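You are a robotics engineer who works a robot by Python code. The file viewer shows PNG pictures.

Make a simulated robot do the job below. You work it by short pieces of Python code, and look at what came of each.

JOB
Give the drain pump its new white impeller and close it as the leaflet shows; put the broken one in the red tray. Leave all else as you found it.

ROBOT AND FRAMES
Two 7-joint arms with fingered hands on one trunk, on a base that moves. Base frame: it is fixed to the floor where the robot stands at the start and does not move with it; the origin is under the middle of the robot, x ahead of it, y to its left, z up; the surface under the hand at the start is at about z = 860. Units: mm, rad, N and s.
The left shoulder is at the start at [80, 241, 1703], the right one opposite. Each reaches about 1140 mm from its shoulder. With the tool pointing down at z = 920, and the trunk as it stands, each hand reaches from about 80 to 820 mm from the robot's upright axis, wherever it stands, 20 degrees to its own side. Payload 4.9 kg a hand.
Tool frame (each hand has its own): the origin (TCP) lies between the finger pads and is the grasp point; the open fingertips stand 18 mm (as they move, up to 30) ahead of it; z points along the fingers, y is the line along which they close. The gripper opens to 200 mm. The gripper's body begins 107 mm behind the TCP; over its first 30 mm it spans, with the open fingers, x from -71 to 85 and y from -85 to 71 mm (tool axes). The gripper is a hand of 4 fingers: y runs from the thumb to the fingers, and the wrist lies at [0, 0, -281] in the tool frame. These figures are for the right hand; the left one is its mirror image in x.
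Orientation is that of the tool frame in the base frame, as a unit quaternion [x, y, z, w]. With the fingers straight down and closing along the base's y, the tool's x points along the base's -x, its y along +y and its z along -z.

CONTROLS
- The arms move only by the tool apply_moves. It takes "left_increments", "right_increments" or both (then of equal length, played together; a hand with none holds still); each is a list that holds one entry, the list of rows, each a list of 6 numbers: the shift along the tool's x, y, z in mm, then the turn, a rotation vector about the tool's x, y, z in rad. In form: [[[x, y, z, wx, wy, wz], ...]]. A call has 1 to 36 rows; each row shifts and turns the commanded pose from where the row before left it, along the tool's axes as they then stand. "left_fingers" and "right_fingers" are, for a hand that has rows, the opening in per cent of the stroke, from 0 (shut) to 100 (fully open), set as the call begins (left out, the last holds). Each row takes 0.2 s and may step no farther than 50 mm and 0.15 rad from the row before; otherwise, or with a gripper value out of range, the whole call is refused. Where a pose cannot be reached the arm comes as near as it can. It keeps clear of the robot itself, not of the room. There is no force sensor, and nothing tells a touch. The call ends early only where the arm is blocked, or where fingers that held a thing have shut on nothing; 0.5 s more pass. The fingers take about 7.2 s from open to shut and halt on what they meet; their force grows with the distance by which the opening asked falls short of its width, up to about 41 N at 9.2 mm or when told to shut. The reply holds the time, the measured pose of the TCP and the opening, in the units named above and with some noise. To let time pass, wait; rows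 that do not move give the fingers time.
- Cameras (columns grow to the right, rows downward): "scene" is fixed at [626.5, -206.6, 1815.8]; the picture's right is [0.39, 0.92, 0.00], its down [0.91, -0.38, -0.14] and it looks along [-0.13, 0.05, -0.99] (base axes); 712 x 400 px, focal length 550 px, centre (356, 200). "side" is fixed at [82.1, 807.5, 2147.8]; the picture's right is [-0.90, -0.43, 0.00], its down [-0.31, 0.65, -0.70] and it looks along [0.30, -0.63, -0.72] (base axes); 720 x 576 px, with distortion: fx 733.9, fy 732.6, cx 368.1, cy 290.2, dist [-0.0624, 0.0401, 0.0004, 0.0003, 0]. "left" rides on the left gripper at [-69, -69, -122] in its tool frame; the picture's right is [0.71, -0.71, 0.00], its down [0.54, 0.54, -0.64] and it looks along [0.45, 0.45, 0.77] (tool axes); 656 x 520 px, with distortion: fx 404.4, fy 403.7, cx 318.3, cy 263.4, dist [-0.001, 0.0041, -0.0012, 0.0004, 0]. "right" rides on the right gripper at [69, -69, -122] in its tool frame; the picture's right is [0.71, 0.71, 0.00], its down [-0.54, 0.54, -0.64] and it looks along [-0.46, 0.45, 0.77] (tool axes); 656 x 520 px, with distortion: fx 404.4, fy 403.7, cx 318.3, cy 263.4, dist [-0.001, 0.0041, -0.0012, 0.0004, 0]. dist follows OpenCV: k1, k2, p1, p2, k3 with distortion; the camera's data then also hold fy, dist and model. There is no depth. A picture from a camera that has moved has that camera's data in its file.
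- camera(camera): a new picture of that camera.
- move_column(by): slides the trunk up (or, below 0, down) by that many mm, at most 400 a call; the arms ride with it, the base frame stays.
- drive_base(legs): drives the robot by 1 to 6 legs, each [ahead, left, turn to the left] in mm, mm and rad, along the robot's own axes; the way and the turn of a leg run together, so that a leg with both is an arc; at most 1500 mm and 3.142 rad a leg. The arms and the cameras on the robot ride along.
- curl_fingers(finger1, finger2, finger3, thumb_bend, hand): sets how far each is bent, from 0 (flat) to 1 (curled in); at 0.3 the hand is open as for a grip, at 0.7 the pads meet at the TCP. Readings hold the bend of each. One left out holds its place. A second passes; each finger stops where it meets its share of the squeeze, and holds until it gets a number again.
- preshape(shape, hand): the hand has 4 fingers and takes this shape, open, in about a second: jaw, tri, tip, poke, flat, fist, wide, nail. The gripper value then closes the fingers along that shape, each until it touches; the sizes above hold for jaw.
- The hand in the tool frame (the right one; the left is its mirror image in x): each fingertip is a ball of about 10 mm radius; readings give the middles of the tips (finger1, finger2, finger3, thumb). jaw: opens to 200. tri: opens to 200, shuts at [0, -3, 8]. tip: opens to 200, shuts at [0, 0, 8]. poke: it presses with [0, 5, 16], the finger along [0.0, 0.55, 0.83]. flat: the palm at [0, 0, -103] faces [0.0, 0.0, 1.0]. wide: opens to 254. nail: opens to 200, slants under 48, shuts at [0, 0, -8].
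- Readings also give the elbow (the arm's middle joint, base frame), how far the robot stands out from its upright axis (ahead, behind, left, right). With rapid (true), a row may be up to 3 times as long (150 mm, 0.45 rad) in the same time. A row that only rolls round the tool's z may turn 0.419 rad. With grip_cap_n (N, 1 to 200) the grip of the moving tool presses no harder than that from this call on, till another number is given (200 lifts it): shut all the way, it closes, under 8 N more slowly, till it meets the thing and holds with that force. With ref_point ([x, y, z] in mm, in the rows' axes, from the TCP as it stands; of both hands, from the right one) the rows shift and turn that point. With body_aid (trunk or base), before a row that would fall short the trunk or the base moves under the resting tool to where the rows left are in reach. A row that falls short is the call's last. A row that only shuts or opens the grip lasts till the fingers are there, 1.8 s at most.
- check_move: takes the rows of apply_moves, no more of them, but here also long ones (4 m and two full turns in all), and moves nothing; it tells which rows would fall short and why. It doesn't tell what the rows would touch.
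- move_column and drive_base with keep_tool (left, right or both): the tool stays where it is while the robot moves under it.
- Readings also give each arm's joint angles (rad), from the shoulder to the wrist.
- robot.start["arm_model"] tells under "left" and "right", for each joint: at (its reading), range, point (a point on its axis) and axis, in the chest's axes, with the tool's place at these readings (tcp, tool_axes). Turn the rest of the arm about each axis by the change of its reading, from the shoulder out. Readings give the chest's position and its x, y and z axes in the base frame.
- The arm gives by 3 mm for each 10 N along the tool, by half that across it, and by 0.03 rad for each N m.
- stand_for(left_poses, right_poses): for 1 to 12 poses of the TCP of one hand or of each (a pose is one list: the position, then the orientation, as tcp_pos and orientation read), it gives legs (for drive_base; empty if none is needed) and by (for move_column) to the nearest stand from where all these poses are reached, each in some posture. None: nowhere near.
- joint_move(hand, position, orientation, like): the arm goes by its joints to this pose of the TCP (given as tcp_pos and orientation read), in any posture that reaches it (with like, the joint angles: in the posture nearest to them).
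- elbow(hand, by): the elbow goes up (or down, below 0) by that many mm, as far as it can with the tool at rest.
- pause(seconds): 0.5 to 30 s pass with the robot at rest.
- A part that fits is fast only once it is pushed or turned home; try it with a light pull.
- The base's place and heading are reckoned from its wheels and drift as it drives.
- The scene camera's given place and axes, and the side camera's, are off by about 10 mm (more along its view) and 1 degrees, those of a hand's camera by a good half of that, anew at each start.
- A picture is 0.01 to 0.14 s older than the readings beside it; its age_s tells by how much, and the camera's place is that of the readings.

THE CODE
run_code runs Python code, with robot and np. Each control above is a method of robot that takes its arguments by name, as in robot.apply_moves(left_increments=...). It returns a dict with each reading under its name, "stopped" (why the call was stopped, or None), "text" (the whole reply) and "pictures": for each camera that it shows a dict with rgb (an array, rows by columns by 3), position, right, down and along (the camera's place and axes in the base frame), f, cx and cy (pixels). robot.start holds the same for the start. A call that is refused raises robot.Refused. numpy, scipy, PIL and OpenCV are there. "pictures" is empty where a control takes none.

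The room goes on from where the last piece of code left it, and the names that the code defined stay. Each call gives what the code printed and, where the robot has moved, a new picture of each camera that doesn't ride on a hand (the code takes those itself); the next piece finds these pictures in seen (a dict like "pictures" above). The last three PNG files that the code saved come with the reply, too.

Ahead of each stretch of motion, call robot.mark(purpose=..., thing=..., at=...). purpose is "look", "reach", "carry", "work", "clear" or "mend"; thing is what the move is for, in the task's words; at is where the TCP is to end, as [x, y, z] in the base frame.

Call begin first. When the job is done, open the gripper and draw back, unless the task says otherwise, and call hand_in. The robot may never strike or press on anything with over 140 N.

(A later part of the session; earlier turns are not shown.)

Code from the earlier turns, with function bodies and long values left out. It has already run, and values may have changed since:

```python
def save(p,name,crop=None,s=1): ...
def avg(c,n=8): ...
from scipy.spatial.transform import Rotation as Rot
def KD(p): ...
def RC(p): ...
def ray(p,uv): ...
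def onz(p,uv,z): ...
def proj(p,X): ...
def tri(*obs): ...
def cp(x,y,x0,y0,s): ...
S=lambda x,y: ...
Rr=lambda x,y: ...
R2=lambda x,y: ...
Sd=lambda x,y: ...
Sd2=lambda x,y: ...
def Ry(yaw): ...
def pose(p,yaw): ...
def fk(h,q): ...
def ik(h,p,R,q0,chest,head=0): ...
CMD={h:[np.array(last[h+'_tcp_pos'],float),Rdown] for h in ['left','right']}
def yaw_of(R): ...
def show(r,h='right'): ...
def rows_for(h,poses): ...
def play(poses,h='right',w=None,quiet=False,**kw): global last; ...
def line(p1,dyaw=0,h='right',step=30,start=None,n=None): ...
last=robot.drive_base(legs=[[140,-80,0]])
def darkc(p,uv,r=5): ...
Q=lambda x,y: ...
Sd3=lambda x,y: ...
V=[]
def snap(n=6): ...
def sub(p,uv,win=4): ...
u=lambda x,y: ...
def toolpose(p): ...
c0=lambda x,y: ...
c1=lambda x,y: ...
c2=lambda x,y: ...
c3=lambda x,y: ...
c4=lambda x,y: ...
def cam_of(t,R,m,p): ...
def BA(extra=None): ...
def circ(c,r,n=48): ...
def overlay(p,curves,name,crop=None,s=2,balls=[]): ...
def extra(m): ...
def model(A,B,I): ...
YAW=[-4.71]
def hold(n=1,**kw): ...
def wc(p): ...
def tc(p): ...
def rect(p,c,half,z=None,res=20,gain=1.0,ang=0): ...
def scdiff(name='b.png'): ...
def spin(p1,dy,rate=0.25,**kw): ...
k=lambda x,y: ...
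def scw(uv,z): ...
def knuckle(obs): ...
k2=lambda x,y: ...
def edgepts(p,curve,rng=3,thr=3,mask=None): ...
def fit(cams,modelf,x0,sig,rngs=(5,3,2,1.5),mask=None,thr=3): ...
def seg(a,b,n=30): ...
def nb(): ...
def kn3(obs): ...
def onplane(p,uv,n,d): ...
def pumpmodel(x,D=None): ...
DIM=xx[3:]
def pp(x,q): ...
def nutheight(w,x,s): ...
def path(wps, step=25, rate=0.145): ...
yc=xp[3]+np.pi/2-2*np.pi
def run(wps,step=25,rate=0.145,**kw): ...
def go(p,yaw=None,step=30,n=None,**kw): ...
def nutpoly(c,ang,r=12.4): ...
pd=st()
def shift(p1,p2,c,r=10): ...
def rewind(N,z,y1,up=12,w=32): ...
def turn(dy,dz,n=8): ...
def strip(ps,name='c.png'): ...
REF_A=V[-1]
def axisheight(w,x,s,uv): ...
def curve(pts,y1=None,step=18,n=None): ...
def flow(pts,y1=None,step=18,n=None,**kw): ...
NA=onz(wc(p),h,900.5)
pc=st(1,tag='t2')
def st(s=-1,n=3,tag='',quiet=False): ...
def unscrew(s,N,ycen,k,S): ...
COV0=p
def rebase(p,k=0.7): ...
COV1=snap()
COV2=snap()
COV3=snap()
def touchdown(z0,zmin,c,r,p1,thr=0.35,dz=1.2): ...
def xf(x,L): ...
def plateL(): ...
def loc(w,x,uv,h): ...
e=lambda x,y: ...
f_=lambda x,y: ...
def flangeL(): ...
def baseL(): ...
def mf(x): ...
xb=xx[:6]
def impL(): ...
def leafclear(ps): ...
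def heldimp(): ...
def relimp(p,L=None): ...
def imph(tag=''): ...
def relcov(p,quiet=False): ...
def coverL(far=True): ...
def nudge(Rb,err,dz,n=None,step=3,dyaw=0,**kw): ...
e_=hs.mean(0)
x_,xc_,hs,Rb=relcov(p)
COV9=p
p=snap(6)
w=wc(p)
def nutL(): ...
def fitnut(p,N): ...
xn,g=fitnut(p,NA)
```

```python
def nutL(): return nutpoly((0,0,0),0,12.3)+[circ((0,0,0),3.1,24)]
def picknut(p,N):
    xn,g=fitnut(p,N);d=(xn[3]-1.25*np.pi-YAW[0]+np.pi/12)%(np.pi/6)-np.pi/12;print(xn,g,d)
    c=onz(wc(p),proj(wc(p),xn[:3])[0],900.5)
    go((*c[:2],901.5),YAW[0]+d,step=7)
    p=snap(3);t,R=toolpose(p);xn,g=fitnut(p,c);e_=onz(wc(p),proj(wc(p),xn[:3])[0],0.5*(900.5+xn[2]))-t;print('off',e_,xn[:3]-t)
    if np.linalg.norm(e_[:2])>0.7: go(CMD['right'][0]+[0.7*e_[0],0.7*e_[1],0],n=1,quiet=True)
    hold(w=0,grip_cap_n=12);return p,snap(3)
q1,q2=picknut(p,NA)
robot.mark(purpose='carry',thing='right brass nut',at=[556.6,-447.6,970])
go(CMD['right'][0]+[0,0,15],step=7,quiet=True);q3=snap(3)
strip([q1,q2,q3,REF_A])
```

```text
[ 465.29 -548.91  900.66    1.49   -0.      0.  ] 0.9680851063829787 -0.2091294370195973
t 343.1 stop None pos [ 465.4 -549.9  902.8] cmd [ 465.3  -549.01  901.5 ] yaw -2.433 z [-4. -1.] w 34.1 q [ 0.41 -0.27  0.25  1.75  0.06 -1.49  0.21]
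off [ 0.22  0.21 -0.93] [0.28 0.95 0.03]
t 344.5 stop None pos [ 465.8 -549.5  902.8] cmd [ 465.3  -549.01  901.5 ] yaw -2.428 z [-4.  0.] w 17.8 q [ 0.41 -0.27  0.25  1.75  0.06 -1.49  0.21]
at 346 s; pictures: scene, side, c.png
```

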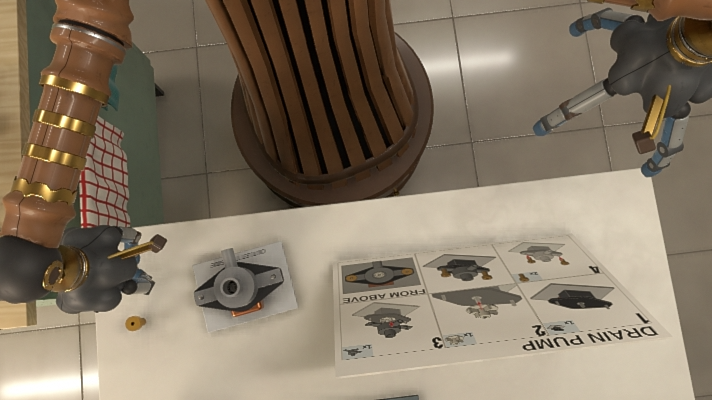

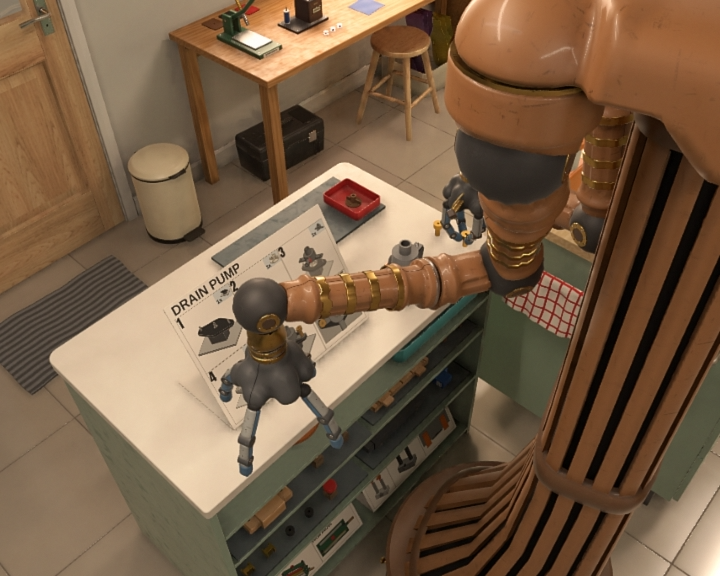

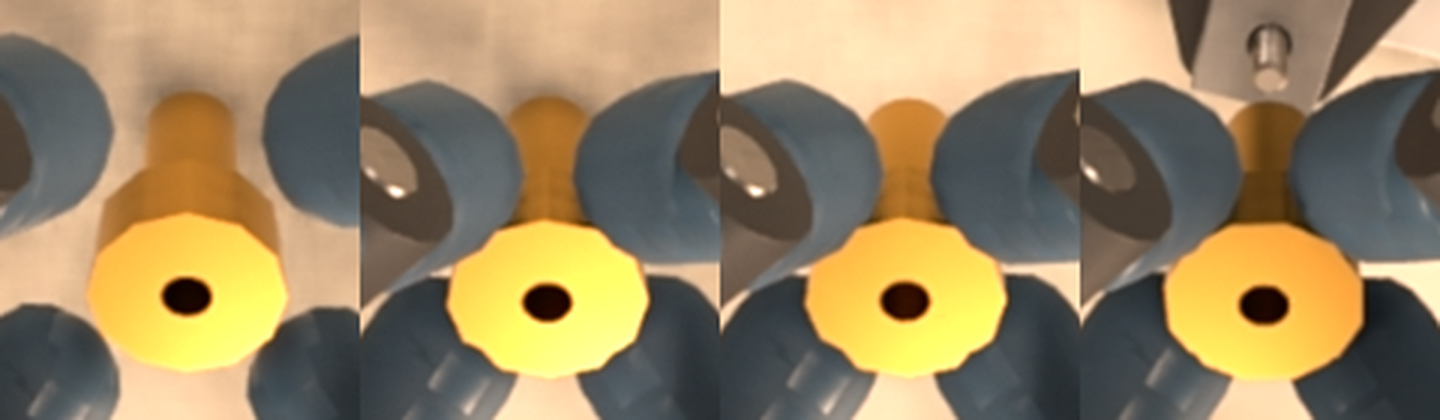

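```python
rebase(q3)
flow([(466,-549,990),(530,-480,1000),(556.6,-447.6,994)],yc+np.pi/3,step=18)
p=snap(6)
ND=[41.8,6.45]
def heldnut(az,D=None):
    D=D if D is not None else ND
    a=az+np.linspace(-0.85,0.85,24);return nutL()+[np.c_[D[1]*np.cos(a),D[1]*np.sin(a),0*a-D[0]]]
# calibrate on upright nut pictures
for q,N in ((q1,(465.5,-549.3,901.5)),(pd,pd['N'])):
    xn,g=fitnut(q,np.array(N));az=yaw_of(Rot.from_matrix(toolpose(q)[1]))+1.25*np.pi-xn[3]
    D,g=fit(wc(q),lambda d:xf(xn,heldnut(az,d))[-1:],ND,[1,0.2],rngs=(3,1.5));print(xn[:3]-N,D,g)
def relnut(p,s,stud=True):
    w=wc(p);t,R=toolpose(p)
    x_,g=fit(w,lambda x:pumpmodel(x)[:7]+xf(x,flangeL()),xb,[3,3,1,.03,.004,.004],rngs=(5,3,1.5))
    xn,g1=fitnut(p,t+[0,0,-1]);az=yaw_of(Rot.from_matrix(R))+1.25*np.pi-xn[3]
    xn,g2=fit(w,lambda x:xf(x,heldnut(az)),xn,[2,2,0.3,.1,.03,.03],rngs=(4,2,1.5))
    Rb=Rot.from_rotvec([x_[4],x_[5],0])*Rot.from_euler('z',x_[3]);o=pp(x_,(s*59.7,0,0))
    bot=Rb.inv().apply(pp(xn,(0,0,-ND[0]))-o);top=Rb.inv().apply(xn[:3]-o)
    print('base',x_[:3],x_[3:]*1000,'%.2f'%g,'nut-tcp',xn[:3]-t,xn[4:]*1000,'%.2f'%g2,'\n  bottom',bot,'top',top,'pix',darkc(p,(316,250),12))
    p['ov']=xf(xn,heldnut(az))+xf(x_,[circ((s*59.7,0,76.3),2.5),circ((s*59.7,0,62.8),4)]+flangeL())+pumpmodel(x_)[:7]
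    return x_,xn,bot,Rb
relnut(REF_A,-1);relnut(pc if False else [v for v in V if v.get('h') and abs(v['h']-110.23)<0.02][0],-1);relnut([v for v in V if v.get('h') and abs(v['h']-108.13)<0.02][0],-1)
x_,xn,bot,Rb=relnut(p,-1);overlay(wc(p),p['ov'],'a.png',(220,100,420,300),5)
```

```text
t 348.3 stop None pos [ 558.5 -447.4  994.2] cmd [ 556.6 -447.6  994. ] yaw -2.232 z [2. 1.] w 17.7 q [ 0.28 -0.22  0.07  1.94  0.02 -1.72  0.32]
[0.51 0.24 0.92] [39.95  6.74] 0.9615384615384616
[0.16 0.04 0.28] [40.39  6.54] 1.0
base [ 564.92 -388.77  860.  ] [1436.25   -0.41   -0.47] 0.67 nut-tcp [-0.15  0.25  0.94] [-21.43  -8.26] 0.89 
  bottom [-0.94 -0.56 93.31] top [ -0.12  -0.12 135.1 ] pix [315.94 251.3 ]
base [ 564.92 -390.14  860.34] [1430.05   -5.97   -3.69] 0.57 nut-tcp [0.14 0.67 1.24] [-16.08  -2.66] 0.79 
  bottom [ 0.39  0.34 69.19] top [  0.81   0.36 110.99] pix [316.9  250.98]
base [ 564.5  -388.58  859.58] [1437.46    0.38   -2.74] 0.58 nut-tcp [-0.45  0.29 -0.17] [-11.89  -5.52] 0.87 
  bottom [ 0.1   0.16 67.27] top [  0.6    0.34 109.07] pix [315.28 249.25]
base [ 565.47 -388.42  859.36] [1437.49    0.71   -3.99] 0.68 nut-tcp [-0.02 -0.28 -0.55] [-22.21  -7.5 ] 0.75 
  bottom [-0.99 -1.81 92.04] top [ -0.06  -1.54 133.82] pix [316.3  250.03]
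at 348 s; pictures: scene, side, a.png
```

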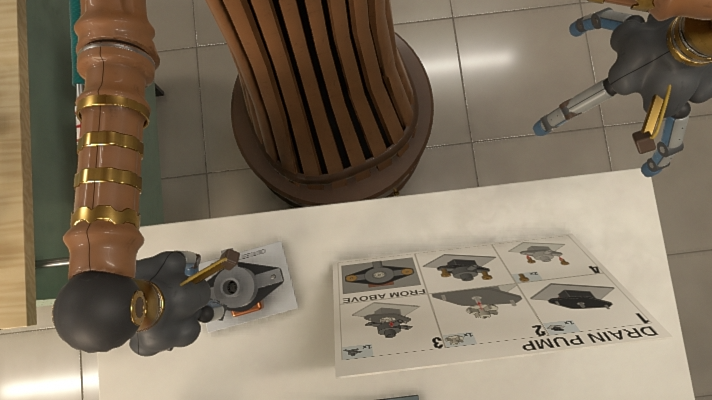

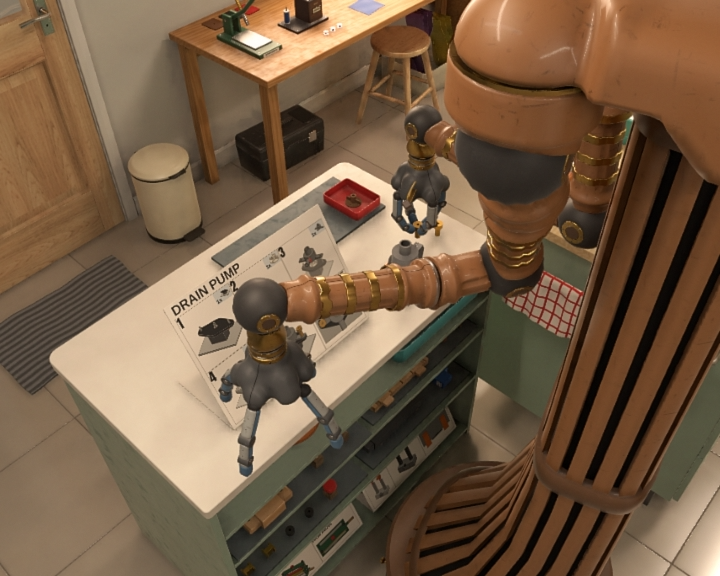

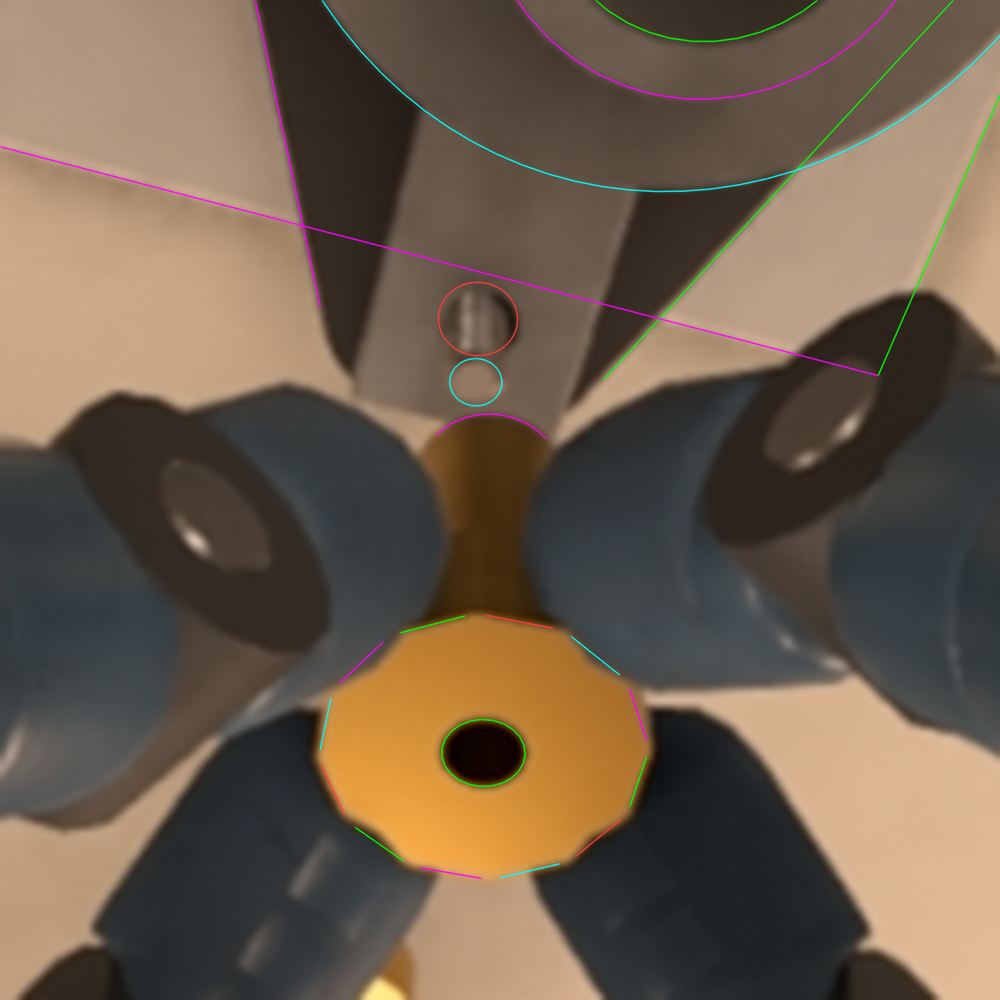

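```python
NBI=np.array([-0.2,-0.2,0])
def setnut(s,bot,Rb):
    nudge(Rb,0.75*(bot+NBI),78.5-bot[2])
    p=snap(4);x_,xn,bot,Rb=relnut(p,s)
    for i in range(2):
        if np.linalg.norm((bot+NBI)[:2])<0.6: break
        nudge(Rb,0.6*(bot+NBI),min(0,77.2-bot[2]),n=2)
        p=snap(4);x_,xn,bot,Rb=relnut(p,s)
    b0_=bot[2]
    nudge(Rb,0.4*(bot+NBI),73.0-bot[2],n=4)
    p=snap(4);x_,xn,bot,Rb=relnut(p,s)
    return p,bot,Rb
p,bot,Rb=setnut(-1,bot,Rb);overlay(wc(p),p['ov'],'a.png',(220,100,420,300),5)
```

```text
t 349.8 stop None pos [ 554.3 -446.9  980.3] cmd [ 555.23 -446.51  980.46] yaw -2.233 z [-4.  3.] w 17.8 q [ 0.28 -0.22  0.07  1.91  0.02 -1.68  0.33]
base [ 564.06 -388.83  859.68] [1445.21    3.15    1.5 ] 0.72 nut-tcp [-0.17 -0.19 -0.29] [-17.43  -6.55] 0.77 
  bottom [ 0.39  1.25 78.81] top [  1.2    1.69 120.6 ] pix [315.97 250.23]
t 350.5 stop None pos [ 556.  -446.3  980.8] cmd [ 555.84 -446.7   978.86] yaw -2.233 z [-4.  3.] w 17.8 q [ 0.28 -0.22  0.07  1.9   0.02 -1.68  0.33]
base [ 564.15 -388.37  860.19] [1448.93    4.2     2.23] 0.70 nut-tcp [-0.29  1.2   1.53] [ 6.89 -0.84] 0.80 
  bottom [ 2.83  1.36 79.57] top [  2.7    1.47 121.37] pix [315.96 250.25]
t 351.1 stop None pos [ 557.  -447.5  977.2] cmd [ 556.33 -448.35  976.49] yaw -2.235 z [-4.  3.] w 17.8 q [ 0.28 -0.22  0.07  1.9   0.02 -1.68  0.32]
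base [ 564.78 -388.36  860.17] [1437.58    0.51   -2.41] 0.64 nut-tcp [-0.15 -0.26 -0.24] [-12.42  -4.8 ] 0.76 
  bottom [-1.31 -0.67 75.29] top [ -0.79  -0.5  117.08] pix [315.94 250.49]
t 352.2 stop None pos [ 556.3 -447.5  973.7] cmd [ 556.07 -447.71  974.21] yaw -2.233 z [-4.  3.] w 17.8 q [ 0.28 -0.22  0.07  1.89  0.02 -1.67  0.32]
base [ 564.86 -388.89  859.99] [1442.66    1.23    0.02] 0.62 nut-tcp [-0.17 -0.2  -0.23] [-9.86 -9.31] 0.69 
  bottom [-0.47  0.12 72.08] top [ -0.06   0.56 113.87] pix [315.88 250.35]
at 352 s; pictures: scene, side, a.png
```

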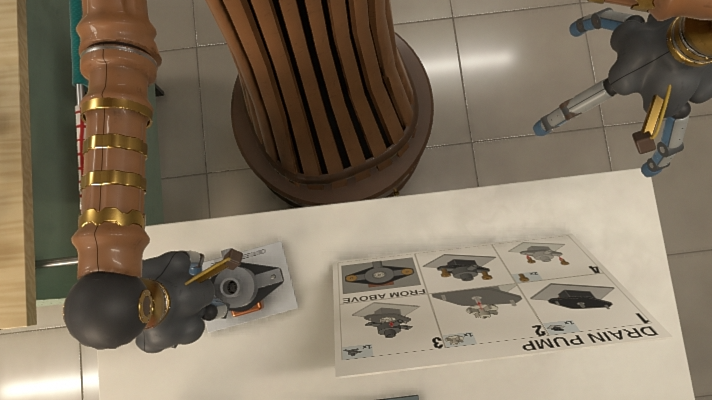

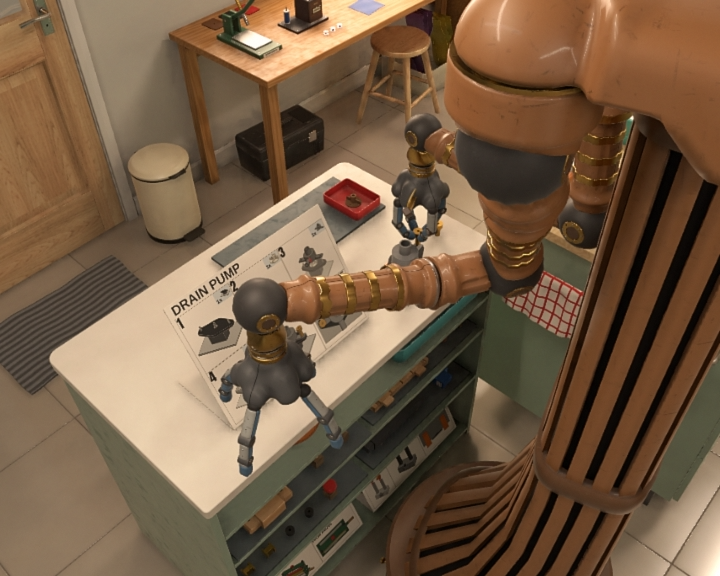

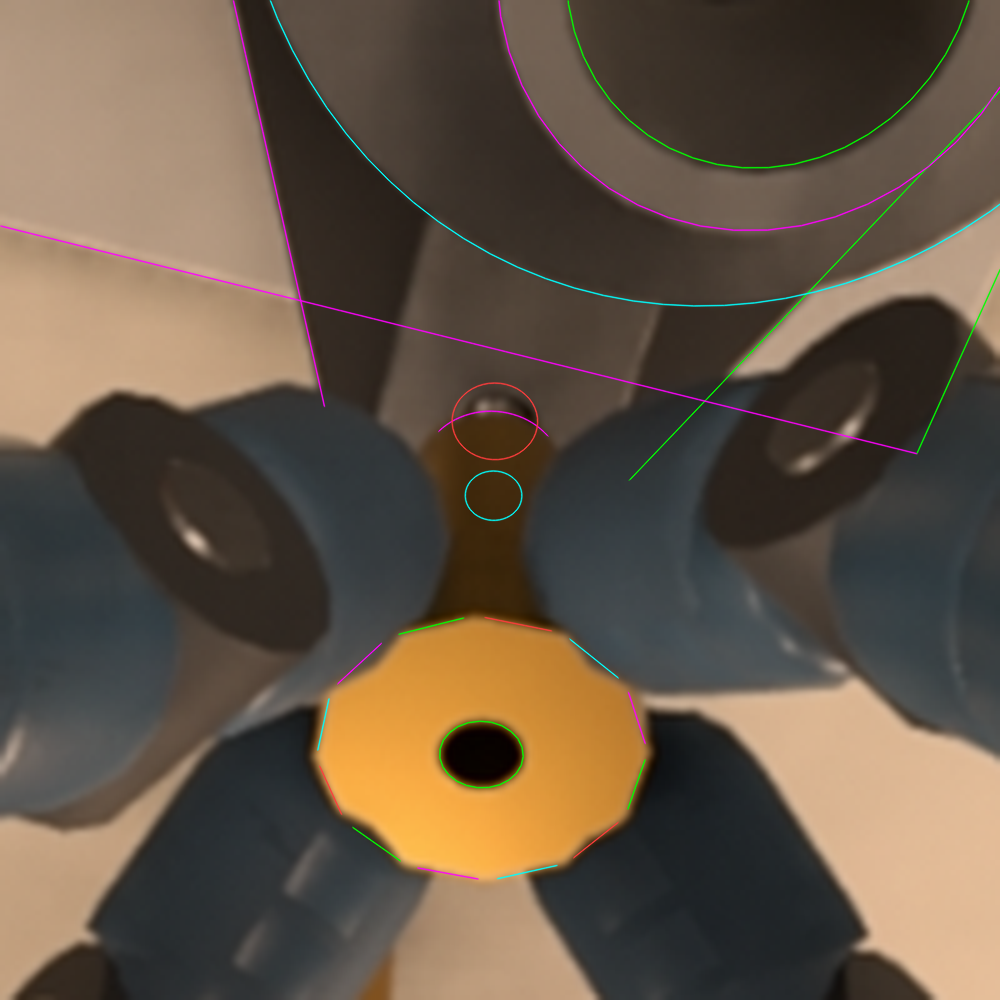

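```python
robot.mark(purpose='work',thing='right brass nut',at=[556.4,-447.5,966])
xp=np.array([565.0,-388.4,860,1.434,0,0])
nudge(Rb,0.5*(bot+NBI),-6.0,n=5);pa=st(-1,tag='down')
turn(-np.pi/3,-0.2,n=4);pb=st(-1,tag='half')
if abs(pb['sw'])<2.5:
    turn(-np.pi/3,-0.2,n=4);pc=st(-1,tag='end')
strip(V[-3:])
```

```text
t 353.4 stop None pos [ 557.1 -447.   969.1] cmd [ 556.07 -447.37  968.21] yaw -2.233 z [-4.  3.] w 17.7 q [ 0.28 -0.22  0.07  1.88  0.02 -1.66  0.32]
down t 353.4 lag [3. 3. 1.] [1.  0.1 0.7] sw -0.3 w 17.7 pump [ 564.7 -388.4  859.7] [1453.    5.    3.] 0.61 h 108.18 res 0.81 nut-tcp [ 0.9 -0.9 -1.3] [316.3 250.5]
half t 354.6 lag [ 1.  3. -0.] [ 1.2 -0.5  1.3] sw -0.6 w 17.7 pump [ 565.2 -389.4  859.8] [1438.   -4.   -3.] 0.69 h 108.35 res 0.07 nut-tcp [-0.3 -0.4 -0.9] [316.5 250. ]
end t 355.7 lag [ 3. -1. -2.] [1.2 0.  1.2] sw -0.1 w 17.3 pump [ 565.2 -388.   860.1] [1436.    4.    0.] 0.76 h 108.74 res 0.34 nut-tcp [-0.1 -0.3 -0.4] [316.2 249.8]
at 356 s; pictures: scene, side, c.png
```

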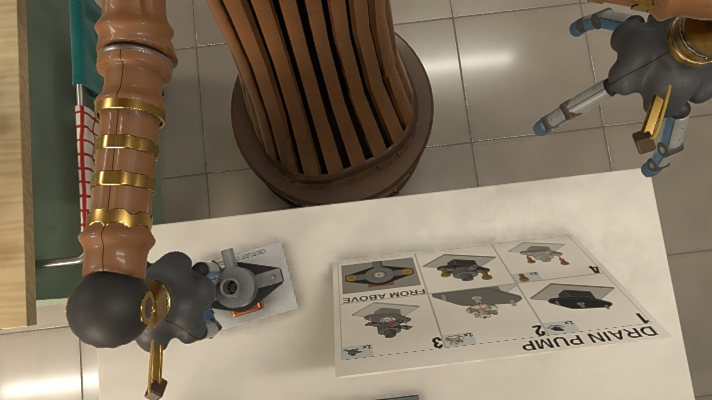

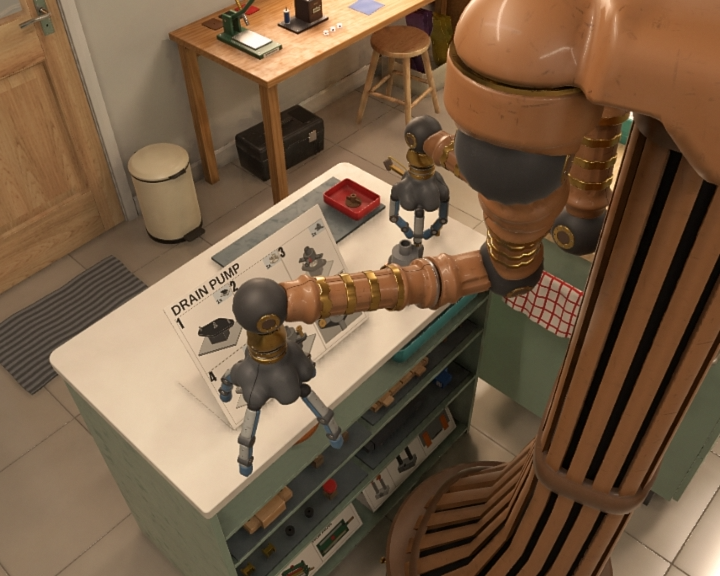

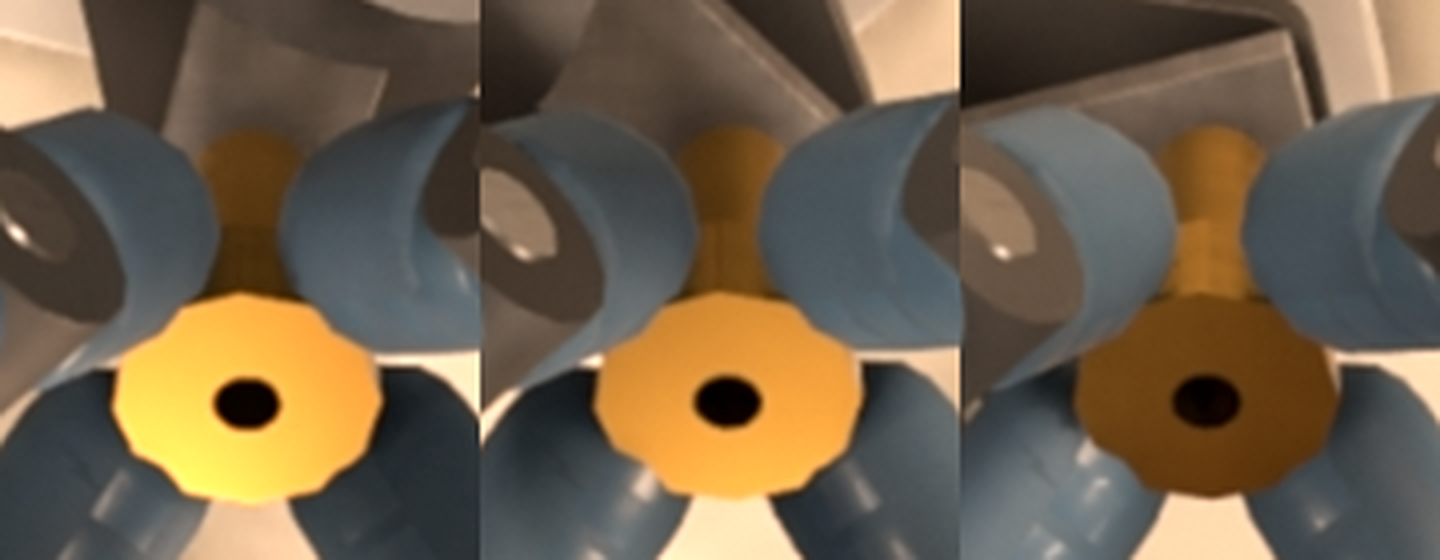

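```python
def screw(s,N,ycen,k,S,press=1.3):
    for i in range(k):
        rewind(N,S['z'],ycen+np.pi/3)
        CMD['right'][0]=CMD['right'][0]+0.4*(np.array(last['right_tcp_pos'])-CMD['right'][0])
        hold(w=0,grip_cap_n=12,quiet=True);pg=st(s,quiet=True);print('  grip',pg['hole'],'%.1f'%pg['sw'],pg['w'],'h %.2f'%pg['h'])
        if np.abs(pg['hole']-[316.3,248]).max()>5 or abs(pg['sw'])>3: print('check');return pg
        turn(-2*np.pi/3,-press);p=st(s,tag='end ');S['z']-=0.33;S['n']+=1
        if abs(p['sw'])>3 or np.linalg.norm(p['xp'][:2]-xp[:2])>4: print('check');return p
    return p
SA={'z':970.3,'n':1};A=np.array([556.6,-447.6,965])
p=screw(-1,A,yc,3,SA,press=2.2);strip(V[-4:])
```

```text
grip [316.45 248.75] 0.2 19.8 h 107.88
end  t 362.5 lag [ 2.  4. -4.] [1.5 0.2 0.1] sw 0.1 w 19.3 pump [ 565.2 -387.7  859.6] [1437.    5.   -1.] 0.81 h 108.21 res 0.23 nut-tcp [-0.5 -0.1 -1. ] [316.6 249.8]
  grip [313.38 250.2 ] 0.1 20.6 h 107.53
end  t 369.4 lag [ 2. -2. -7.] [-0.1 -0.1  0.5] sw -0.4 w 19.9 pump [ 565.1 -387.5  859.4] [1437.    2.   -2.] 0.76 h 108.00 res 0.35 nut-tcp [ 0.   0.5 -0.3] [314.1 250.5]
  grip [314.3  247.84] -0.1 18.4 h 107.28
end  t 376.4 lag [ 4. -1. -8.] [0.2 0.2 0.3] sw -0.2 w 19.2 pump [ 564.8 -388.1  859.8] [1437.    3.   -0.] 0.79 h 107.60 res 0.20 nut-tcp [-0.1 -0.  -0.6] [316.1 249.8]
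at 376 s; pictures: scene, side, c.png
```

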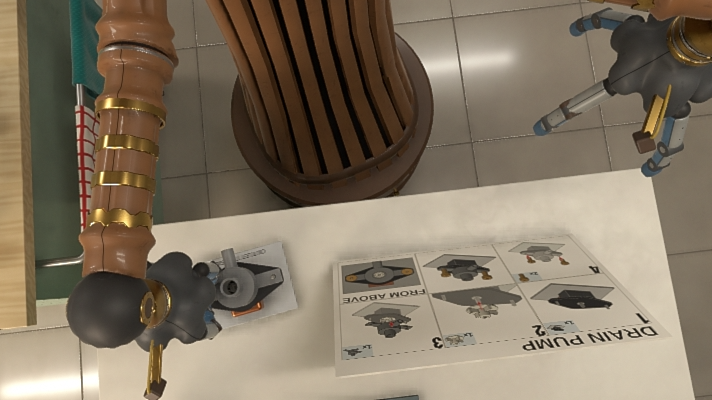

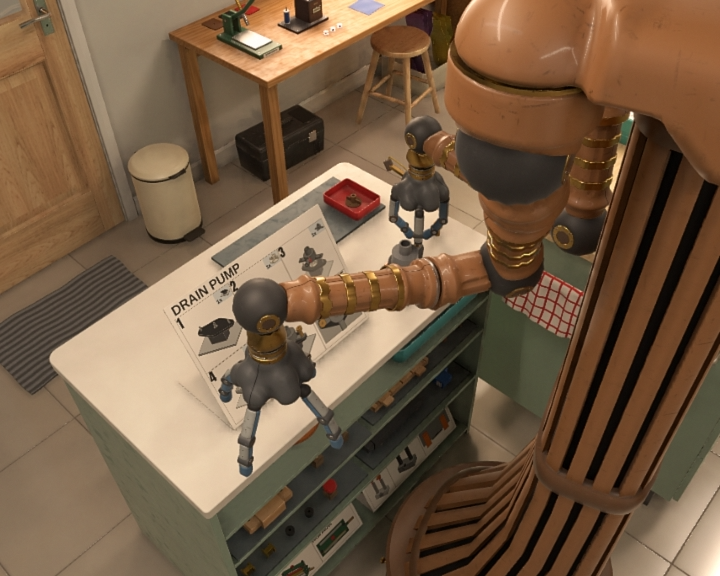

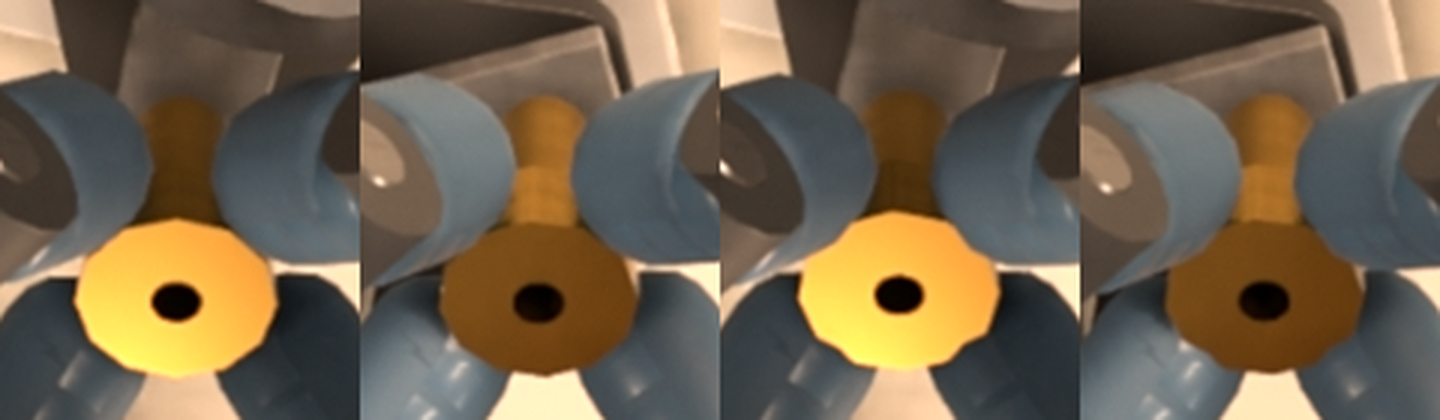

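```python
p=screw(-1,A,yc,7,SA,press=0.5);strip(V[-4:]);print(SA)
```

```text
grip [314.53 248.86] 0.3 22.3 h 106.98
end  t 383.6 lag [ 4.  4. -6.] [ 0.1 -0.6 -0.7] sw 0.0 w 21.3 pump [ 565.  -388.4  859.6] [1435.    2.   -1.] 0.82 h 107.24 res 0.22 nut-tcp [ 0.1  0.1 -1.1] [315.4 248.6]
  grip [316.31 246.6 ] -0.2 22.5 h 106.59
end  t 390.8 lag [3. 0. 1.] [ 0.4  0.5 -1.2] sw -0.2 w 22.0 pump [ 564.8 -387.7  859. ] [1437.    2.   -1.] 0.82 h 106.91 res 0.18 nut-tcp [-0.1  0.  -1.9] [316.  247.7]
  grip [315.8  248.09] -0.1 19.2 h 106.31
end  t 397.3 lag [ 4.  5. -2.] [ 0.1  0.5 -1.9] sw -0.1 w 20.0 pump [ 566.  -388.1  859.2] [1433.    2.   -2.] 0.77 h 106.60 res 0.17 nut-tcp [ 0.5 -0.  -0.4] [315.4 248.8]
  grip [315.78 250.19] -0.1 21.9 h 105.97
end  t 404.0 lag [ 3.  6. -4.] [ 1.1 -1.2 -0.7] sw 0.3 w 21.5 pump [ 565.6 -388.7  860.8] [1434.    1.   -0.] 0.77 h 106.23 res 0.10 nut-tcp [0.2 0.2 0. ] [315.2 250.4]
  grip [316.09 249.33] -0.6 22.5 h 105.54
end  t 411.4 lag [ 4.  5. -2.] [ 0.7  0.3 -1.1] sw 0.3 w 22.0 pump [ 564.9 -388.2  859.8] [1437.    0.    0.] 0.76 h 105.89 res 0.02 nut-tcp [-0.   0.1 -0.5] [316.  249.8]
  grip [315.31 248.27] -0.7 19.1 h 105.21
end  t 418.4 lag [ 3.  6. -4.] [ 1.   0.8 -1.1] sw -0.2 w 19.3 pump [ 565.2 -388.   859.6] [1439.   -0.    1.] 0.74 h 105.61 res 0.03 nut-tcp [-0.3 -0.1 -0.5] [317.  250.2]
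  grip [314.84 250.67] 0.1 21.1 h 105.07
end  t 425.2 lag [ 3.  1. -4.] [ 0.6 -0.1 -1.2] sw 0.0 w 20.3 pump [ 565.2 -387.7  859.4] [1438.   -5.   -2.] 0.78 h 104.89 res 0.53 nut-tcp [-0.2  0.8 -0.2] [315.9 251.2]
{'z': 966.9999999999995, 'n': 11}
at 425 s; pictures: scene, side, c.png
```

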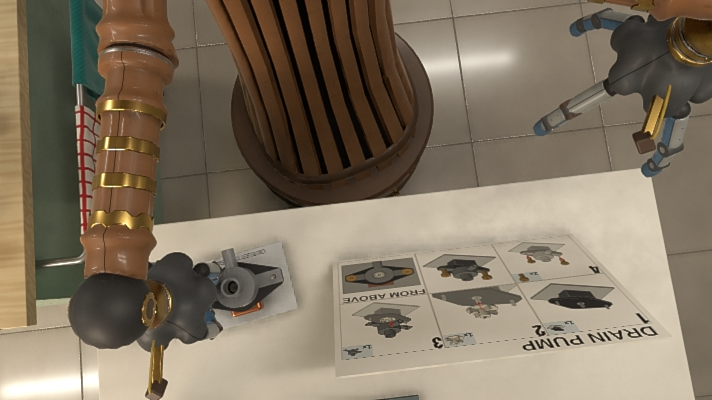

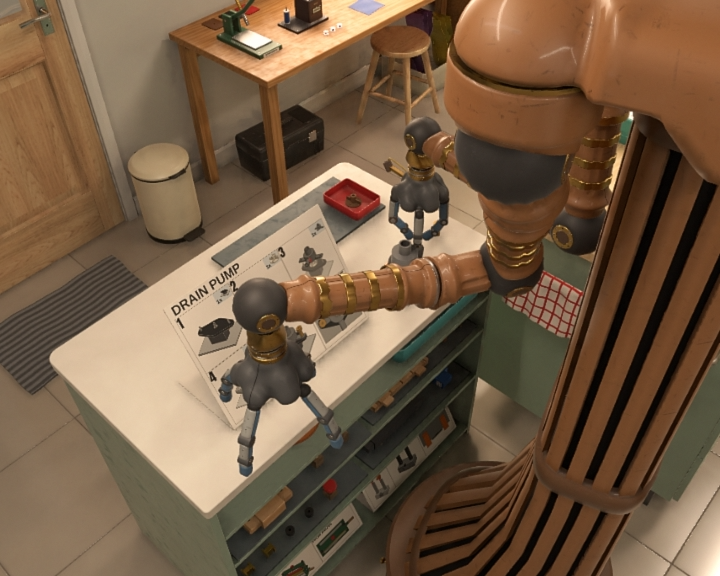

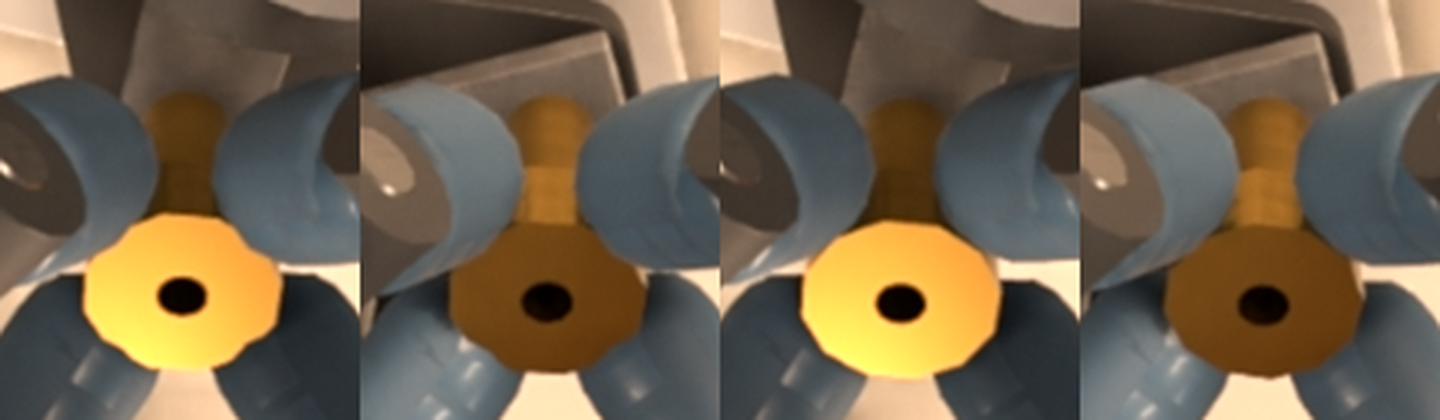

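```python
def nutang(p):
    ct_=tc(p);c=onz(ct_,darkc(p,(316,249),12),1.0);best=None
    for a in np.arange(5)*np.pi/30:
        x_,g=fit(ct_,lambda x:xf(x,nutL()),[*c,-np.pi/4+a-np.pi/12,0,0],[2,2,1,.1,.003,.003],rngs=(2.5,1.5))
        if best is None or g>best[1]: best=(x_,g)
    return -np.degrees(best[0][3]+np.pi/4)
def sw(p): T=p['tips'];return (T[0,1]-T[1,0]-T[2,1])/3
def finestroke(s,N,ycen,S,nst=8):
    rewind(N,S['z'],ycen+np.pi/3)
    CMD['right'][0]=CMD['right'][0]+0.4*(np.array(last['right_tcp_pos'])-CMD['right'][0])
    hold(w=0,grip_cap_n=12,quiet=True);pg=st(s,quiet=True);a=nutang(pg);tot=0;print('  grip',pg['hole'],'%.1f'%pg['sw'],pg['w'],'h %.2f'%pg['h'],'ang %.1f'%a)
    for i in range(nst):
        turn(-2*np.pi/3/nst,-0.4/nst,n=2);p=snap(2);b=nutang(p);tot+=(b-a+8)%30-8;a=b
        print('    %d slip %.1f sw %.1f'%(i,tot,sw(p)),darkc(p,(316,249),12))
        if tot>7 or abs(sw(p))>2: return True
    st(s,tag='end ');S['z']-=0.33;S['n']+=1;return False
SA['z']=967.6
for i in range(3):
    if finestroke(-1,A,yc,SA): break
strip(V[-4:])
```

```text
grip [315.27 247.04] 0.3 20.6 h 104.92 ang 9.4
    0 slip 4.7 sw -1.1 [315.18 247.29]
    1 slip 2.8 sw -0.1 [314.78 246.67]
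    2 slip 3.7 sw -0.1 [314.44 247.25]
    3 slip 2.4 sw 0.1 [314.21 247.48]
    4 slip 3.2 sw 0.1 [314.13 247.72]
    5 slip 0.8 sw 0.8 [314.77 248.43]
    6 slip 2.1 sw 0.2 [314.71 248.22]
    7 slip 2.5 sw 0.1 [315.14 248.6 ]
end  t 436.8 lag [6. 5. 3.] [ 0.3 -0.1 -0.4] sw 0.1 w 20.5 pump [ 564.5 -388.2  859.8] [1436.   -3.    2.] 0.78 h 104.78 res 0.45 nut-tcp [-0.   1.  -1.7] [315.2 248.6]
  grip [314.08 244.34] -0.4 20.0 h 104.47 ang 12.7
    0 slip -1.5 sw -0.2 [314.07 244.33]
    1 slip -0.8 sw -0.5 [314.6  245.13]
    2 slip 0.4 sw -0.5 [315.51 245.28]
    3 slip 0.8 sw -0.7 [315.79 245.41]
    4 slip 7.2 sw -1.2 [316.88 245.19]
at 446 s; pictures: scene, side, c.png
```

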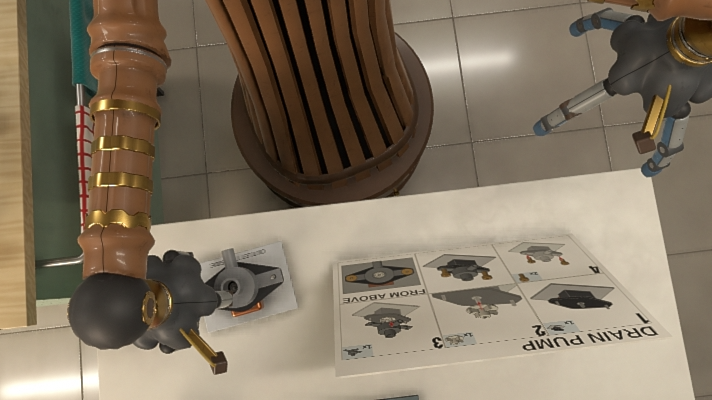

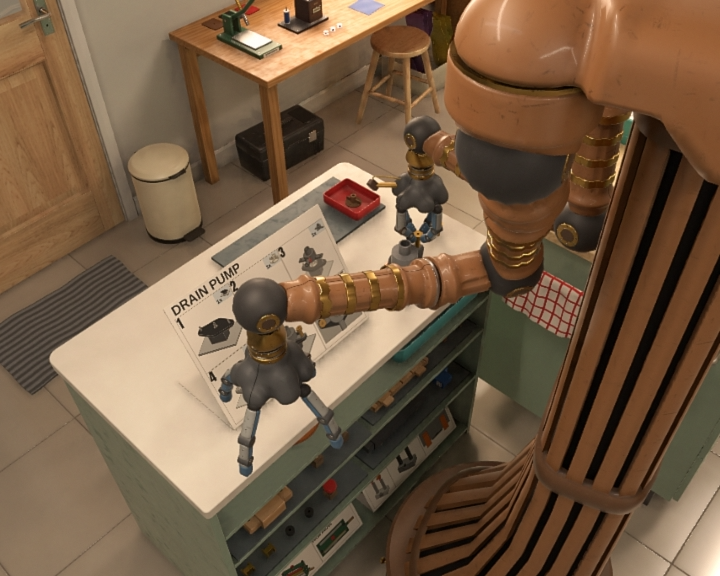

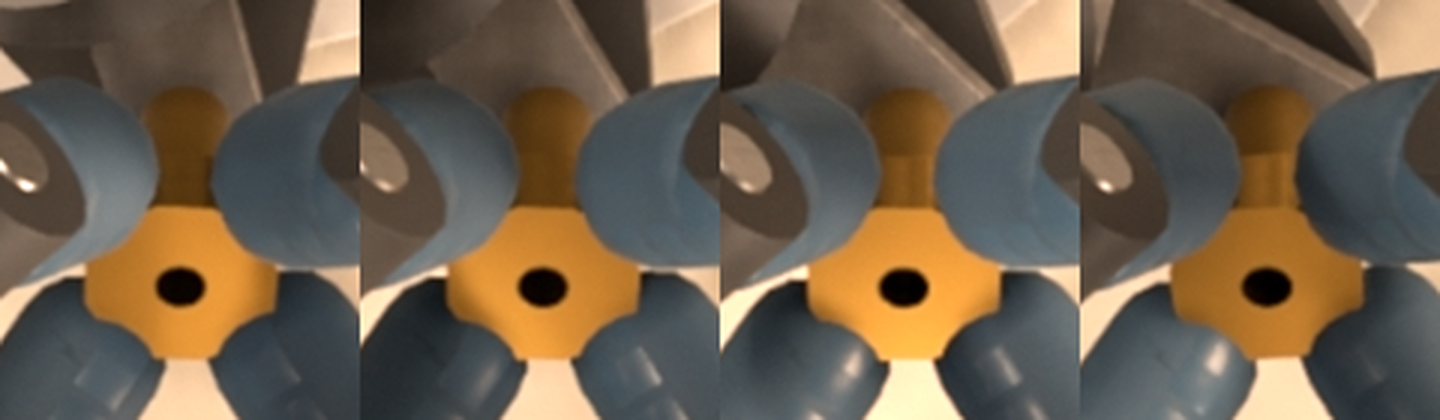

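```python
def snug(n,deg=5,lim=3.0):
    a=nutang(V[-1]);tot=0
    for i in range(n):
        turn(-np.radians(deg),-0.15,n=1);p=snap(2);b=nutang(p);d=(b-a+8)%30-8;tot+=d;a=b
        t,R=toolpose(p);print('  slip %.1f of %d; sw %.1f'%(d,deg,sw(p)),darkc(p,(316,247),12),((Rot.from_matrix(R)*CMD['right'][1].inv()).as_rotvec()*1000).round(0),'nut angle to pump %.1f'%((b+np.degrees(YAW[0]+1.25*np.pi-xp[3])+15)%30-15))
        if abs(sw(p))>lim: break
snug(4);strip(V[-4:]);st(-1);
```

```text
slip -0.5 of 5; sw -1.2 [316.76 245.53] [3. 5. 3.] nut angle to pump 14.2
  slip -3.4 of 5; sw -1.0 [316.71 245.91] [ 4.  4. 11.] nut angle to pump 5.9
  slip -0.8 of 5; sw -1.0 [317.18 246.44] [ 4.  7. 13.] nut angle to pump 0.1
  slip 7.5 of 5; sw -1.0 [317.39 246.22] [3. 2. 8.] nut angle to pump 2.6
 t 448.3 lag [3. 2. 8.] [0.6 0.7 0.4] sw -1.0 w 18.9 pump [ 565.4 -387.9  859.9] [1439.   -3.    3.] 0.65 h 104.24 res 0.08 nut-tcp [ 0.  -0.3 -2.6] [317.4 246.2]
at 448 s; pictures: scene, side, c.png
```

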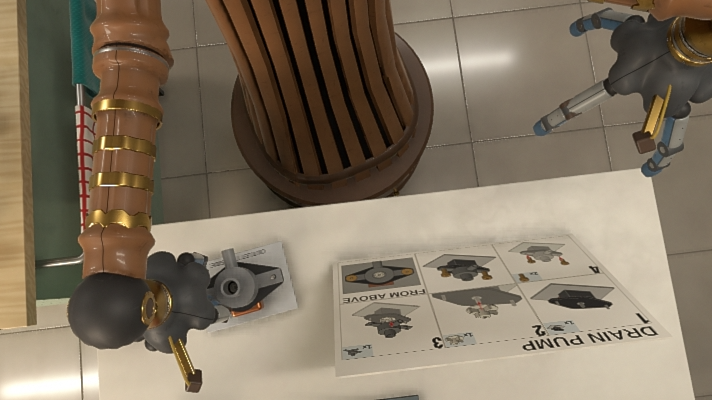

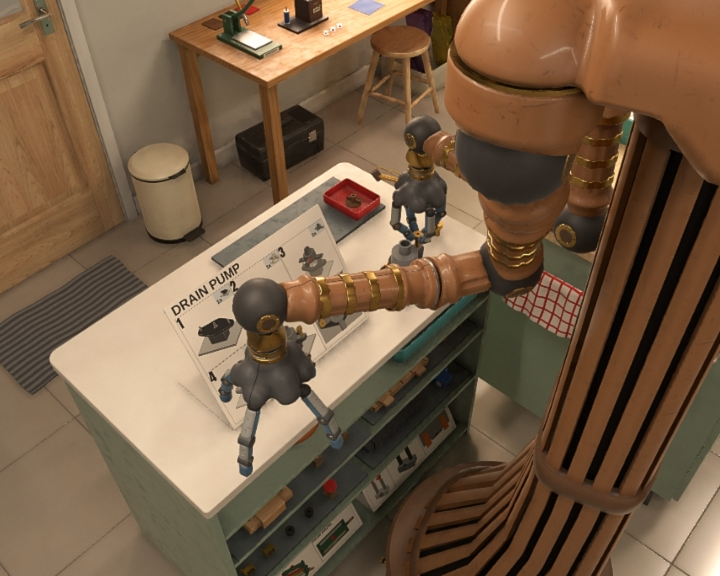

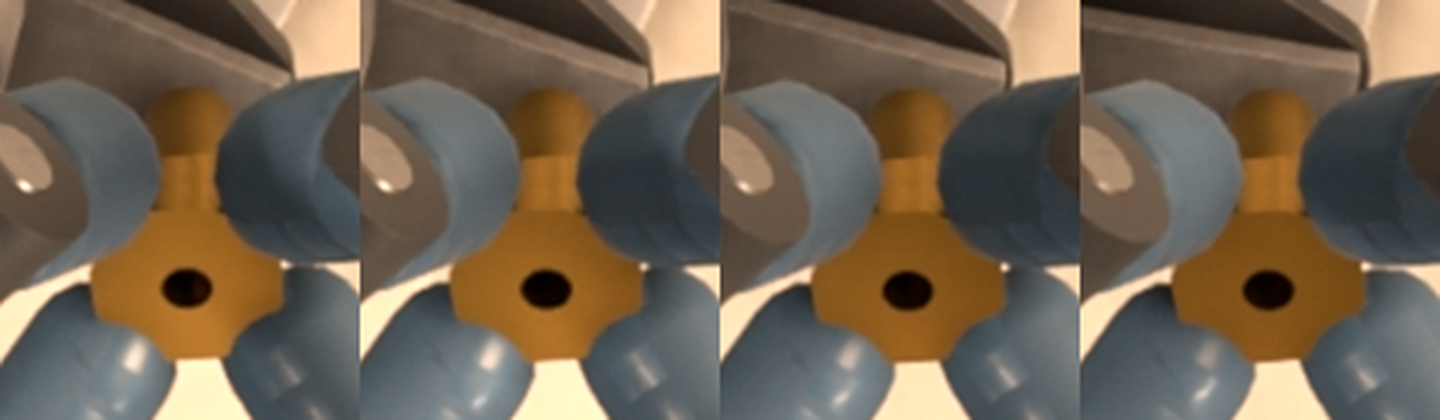

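```python
snug(3,deg=8);strip(V[-4:]);st(-1);
```

```text
slip 4.4 of 8; sw 1.2 [314.5  245.64] [4. 6. 8.] nut angle to pump -1.2
  slip 8.9 of 8; sw -0.4 [311.11 244.62] [4. 2. 6.] nut angle to pump -0.2
  slip 10.3 of 8; sw 1.2 [312.32 242.63] [5. 7. 2.] nut angle to pump 2.1
 t 450.4 lag [5. 7. 2.] [-1.8 -0.6  2.1] sw 1.2 w 19.5 pump [ 564.9 -387.5  860.4] [1436.    1.    6.] 0.63 h 104.98 res 0.28 nut-tcp [ 2.1  1.1 -2.8] [312.3 242.6]
at 450 s; pictures: scene, side, c.png
```

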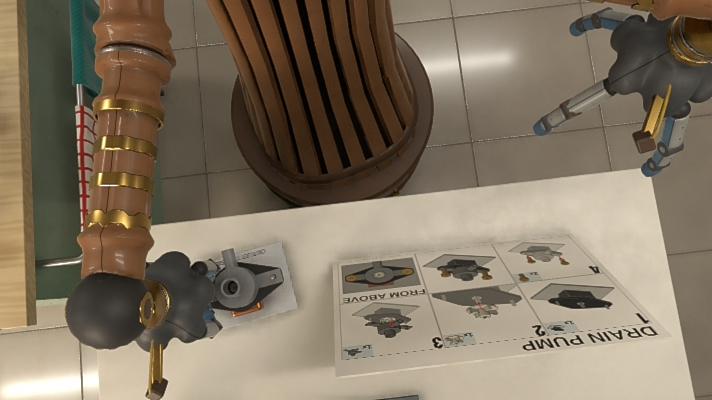

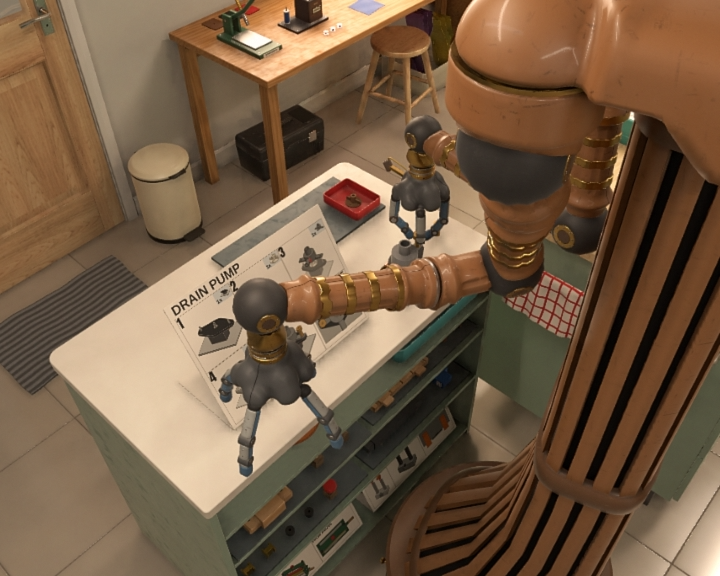

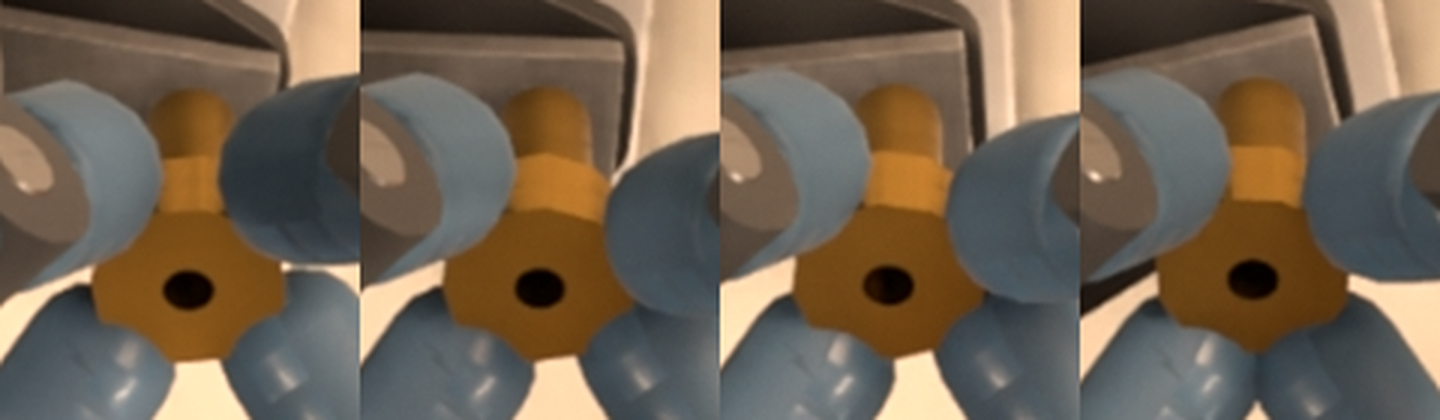

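```python
rewind(A,965.3,yc+np.pi/4)
p=st(-1,tag='open');print(nutang(p));rebase(p,0.6)
e_=p['d']+[0,0,0.7]
if np.linalg.norm(e_)>1.0: go(CMD['right'][0]+0.7*e_,n=1,quiet=True)
hold(w=0,grip_cap_n=17,quiet=True);p=st(-1,tag='grip');print(nutang(p))
snug(3,deg=5,lim=2.4);strip(V[-4:]);st(-1);
```

```text
open t 454.4 lag [2. 4. 1.] [ 1.3 -0.6  1.2] sw 0.3 w 31.3 pump [ 566.4 -387.6  860.2] [1434.    9.   -1.] 0.63 h 105.51 res 0.20 nut-tcp [ 0.2  0.5 -1.3] [316.3 247.4]
0.7948513048984779
grip t 455.7 lag [ 3.  4. -1.] [-0.3  0.3 -0.1] sw 0.0 w 19.9 pump [ 565.1 -387.6  860.1] [1434.    4.    0.] 0.65 h 105.11 res 0.25 nut-tcp [-0.1  0.4 -0.9] [315.4 248. ]
2.0474642489592
  slip 3.2 of 5; sw -1.3 [315.16 248.05] [4. 3. 3.] nut angle to pump -0.0
  slip 5.3 of 5; sw -1.8 [314.75 248.16] [ 6.  2. -3.] nut angle to pump 0.3
  slip 4.9 of 5; sw -1.7 [314.19 248.41] [-0.  6.  1.] nut angle to pump 0.2
 t 457.4 lag [-0.  6.  1.] [ 0.5 -0.1  0.5] sw -1.7 w 20.3 pump [ 565.8 -387.7  860.4] [1432.    4.   -1.] 0.61 h 105.34 res 0.04 nut-tcp [-0.5  0.8 -0.5] [314.2 248.4]
at 457 s; pictures: scene, side, c.png
```

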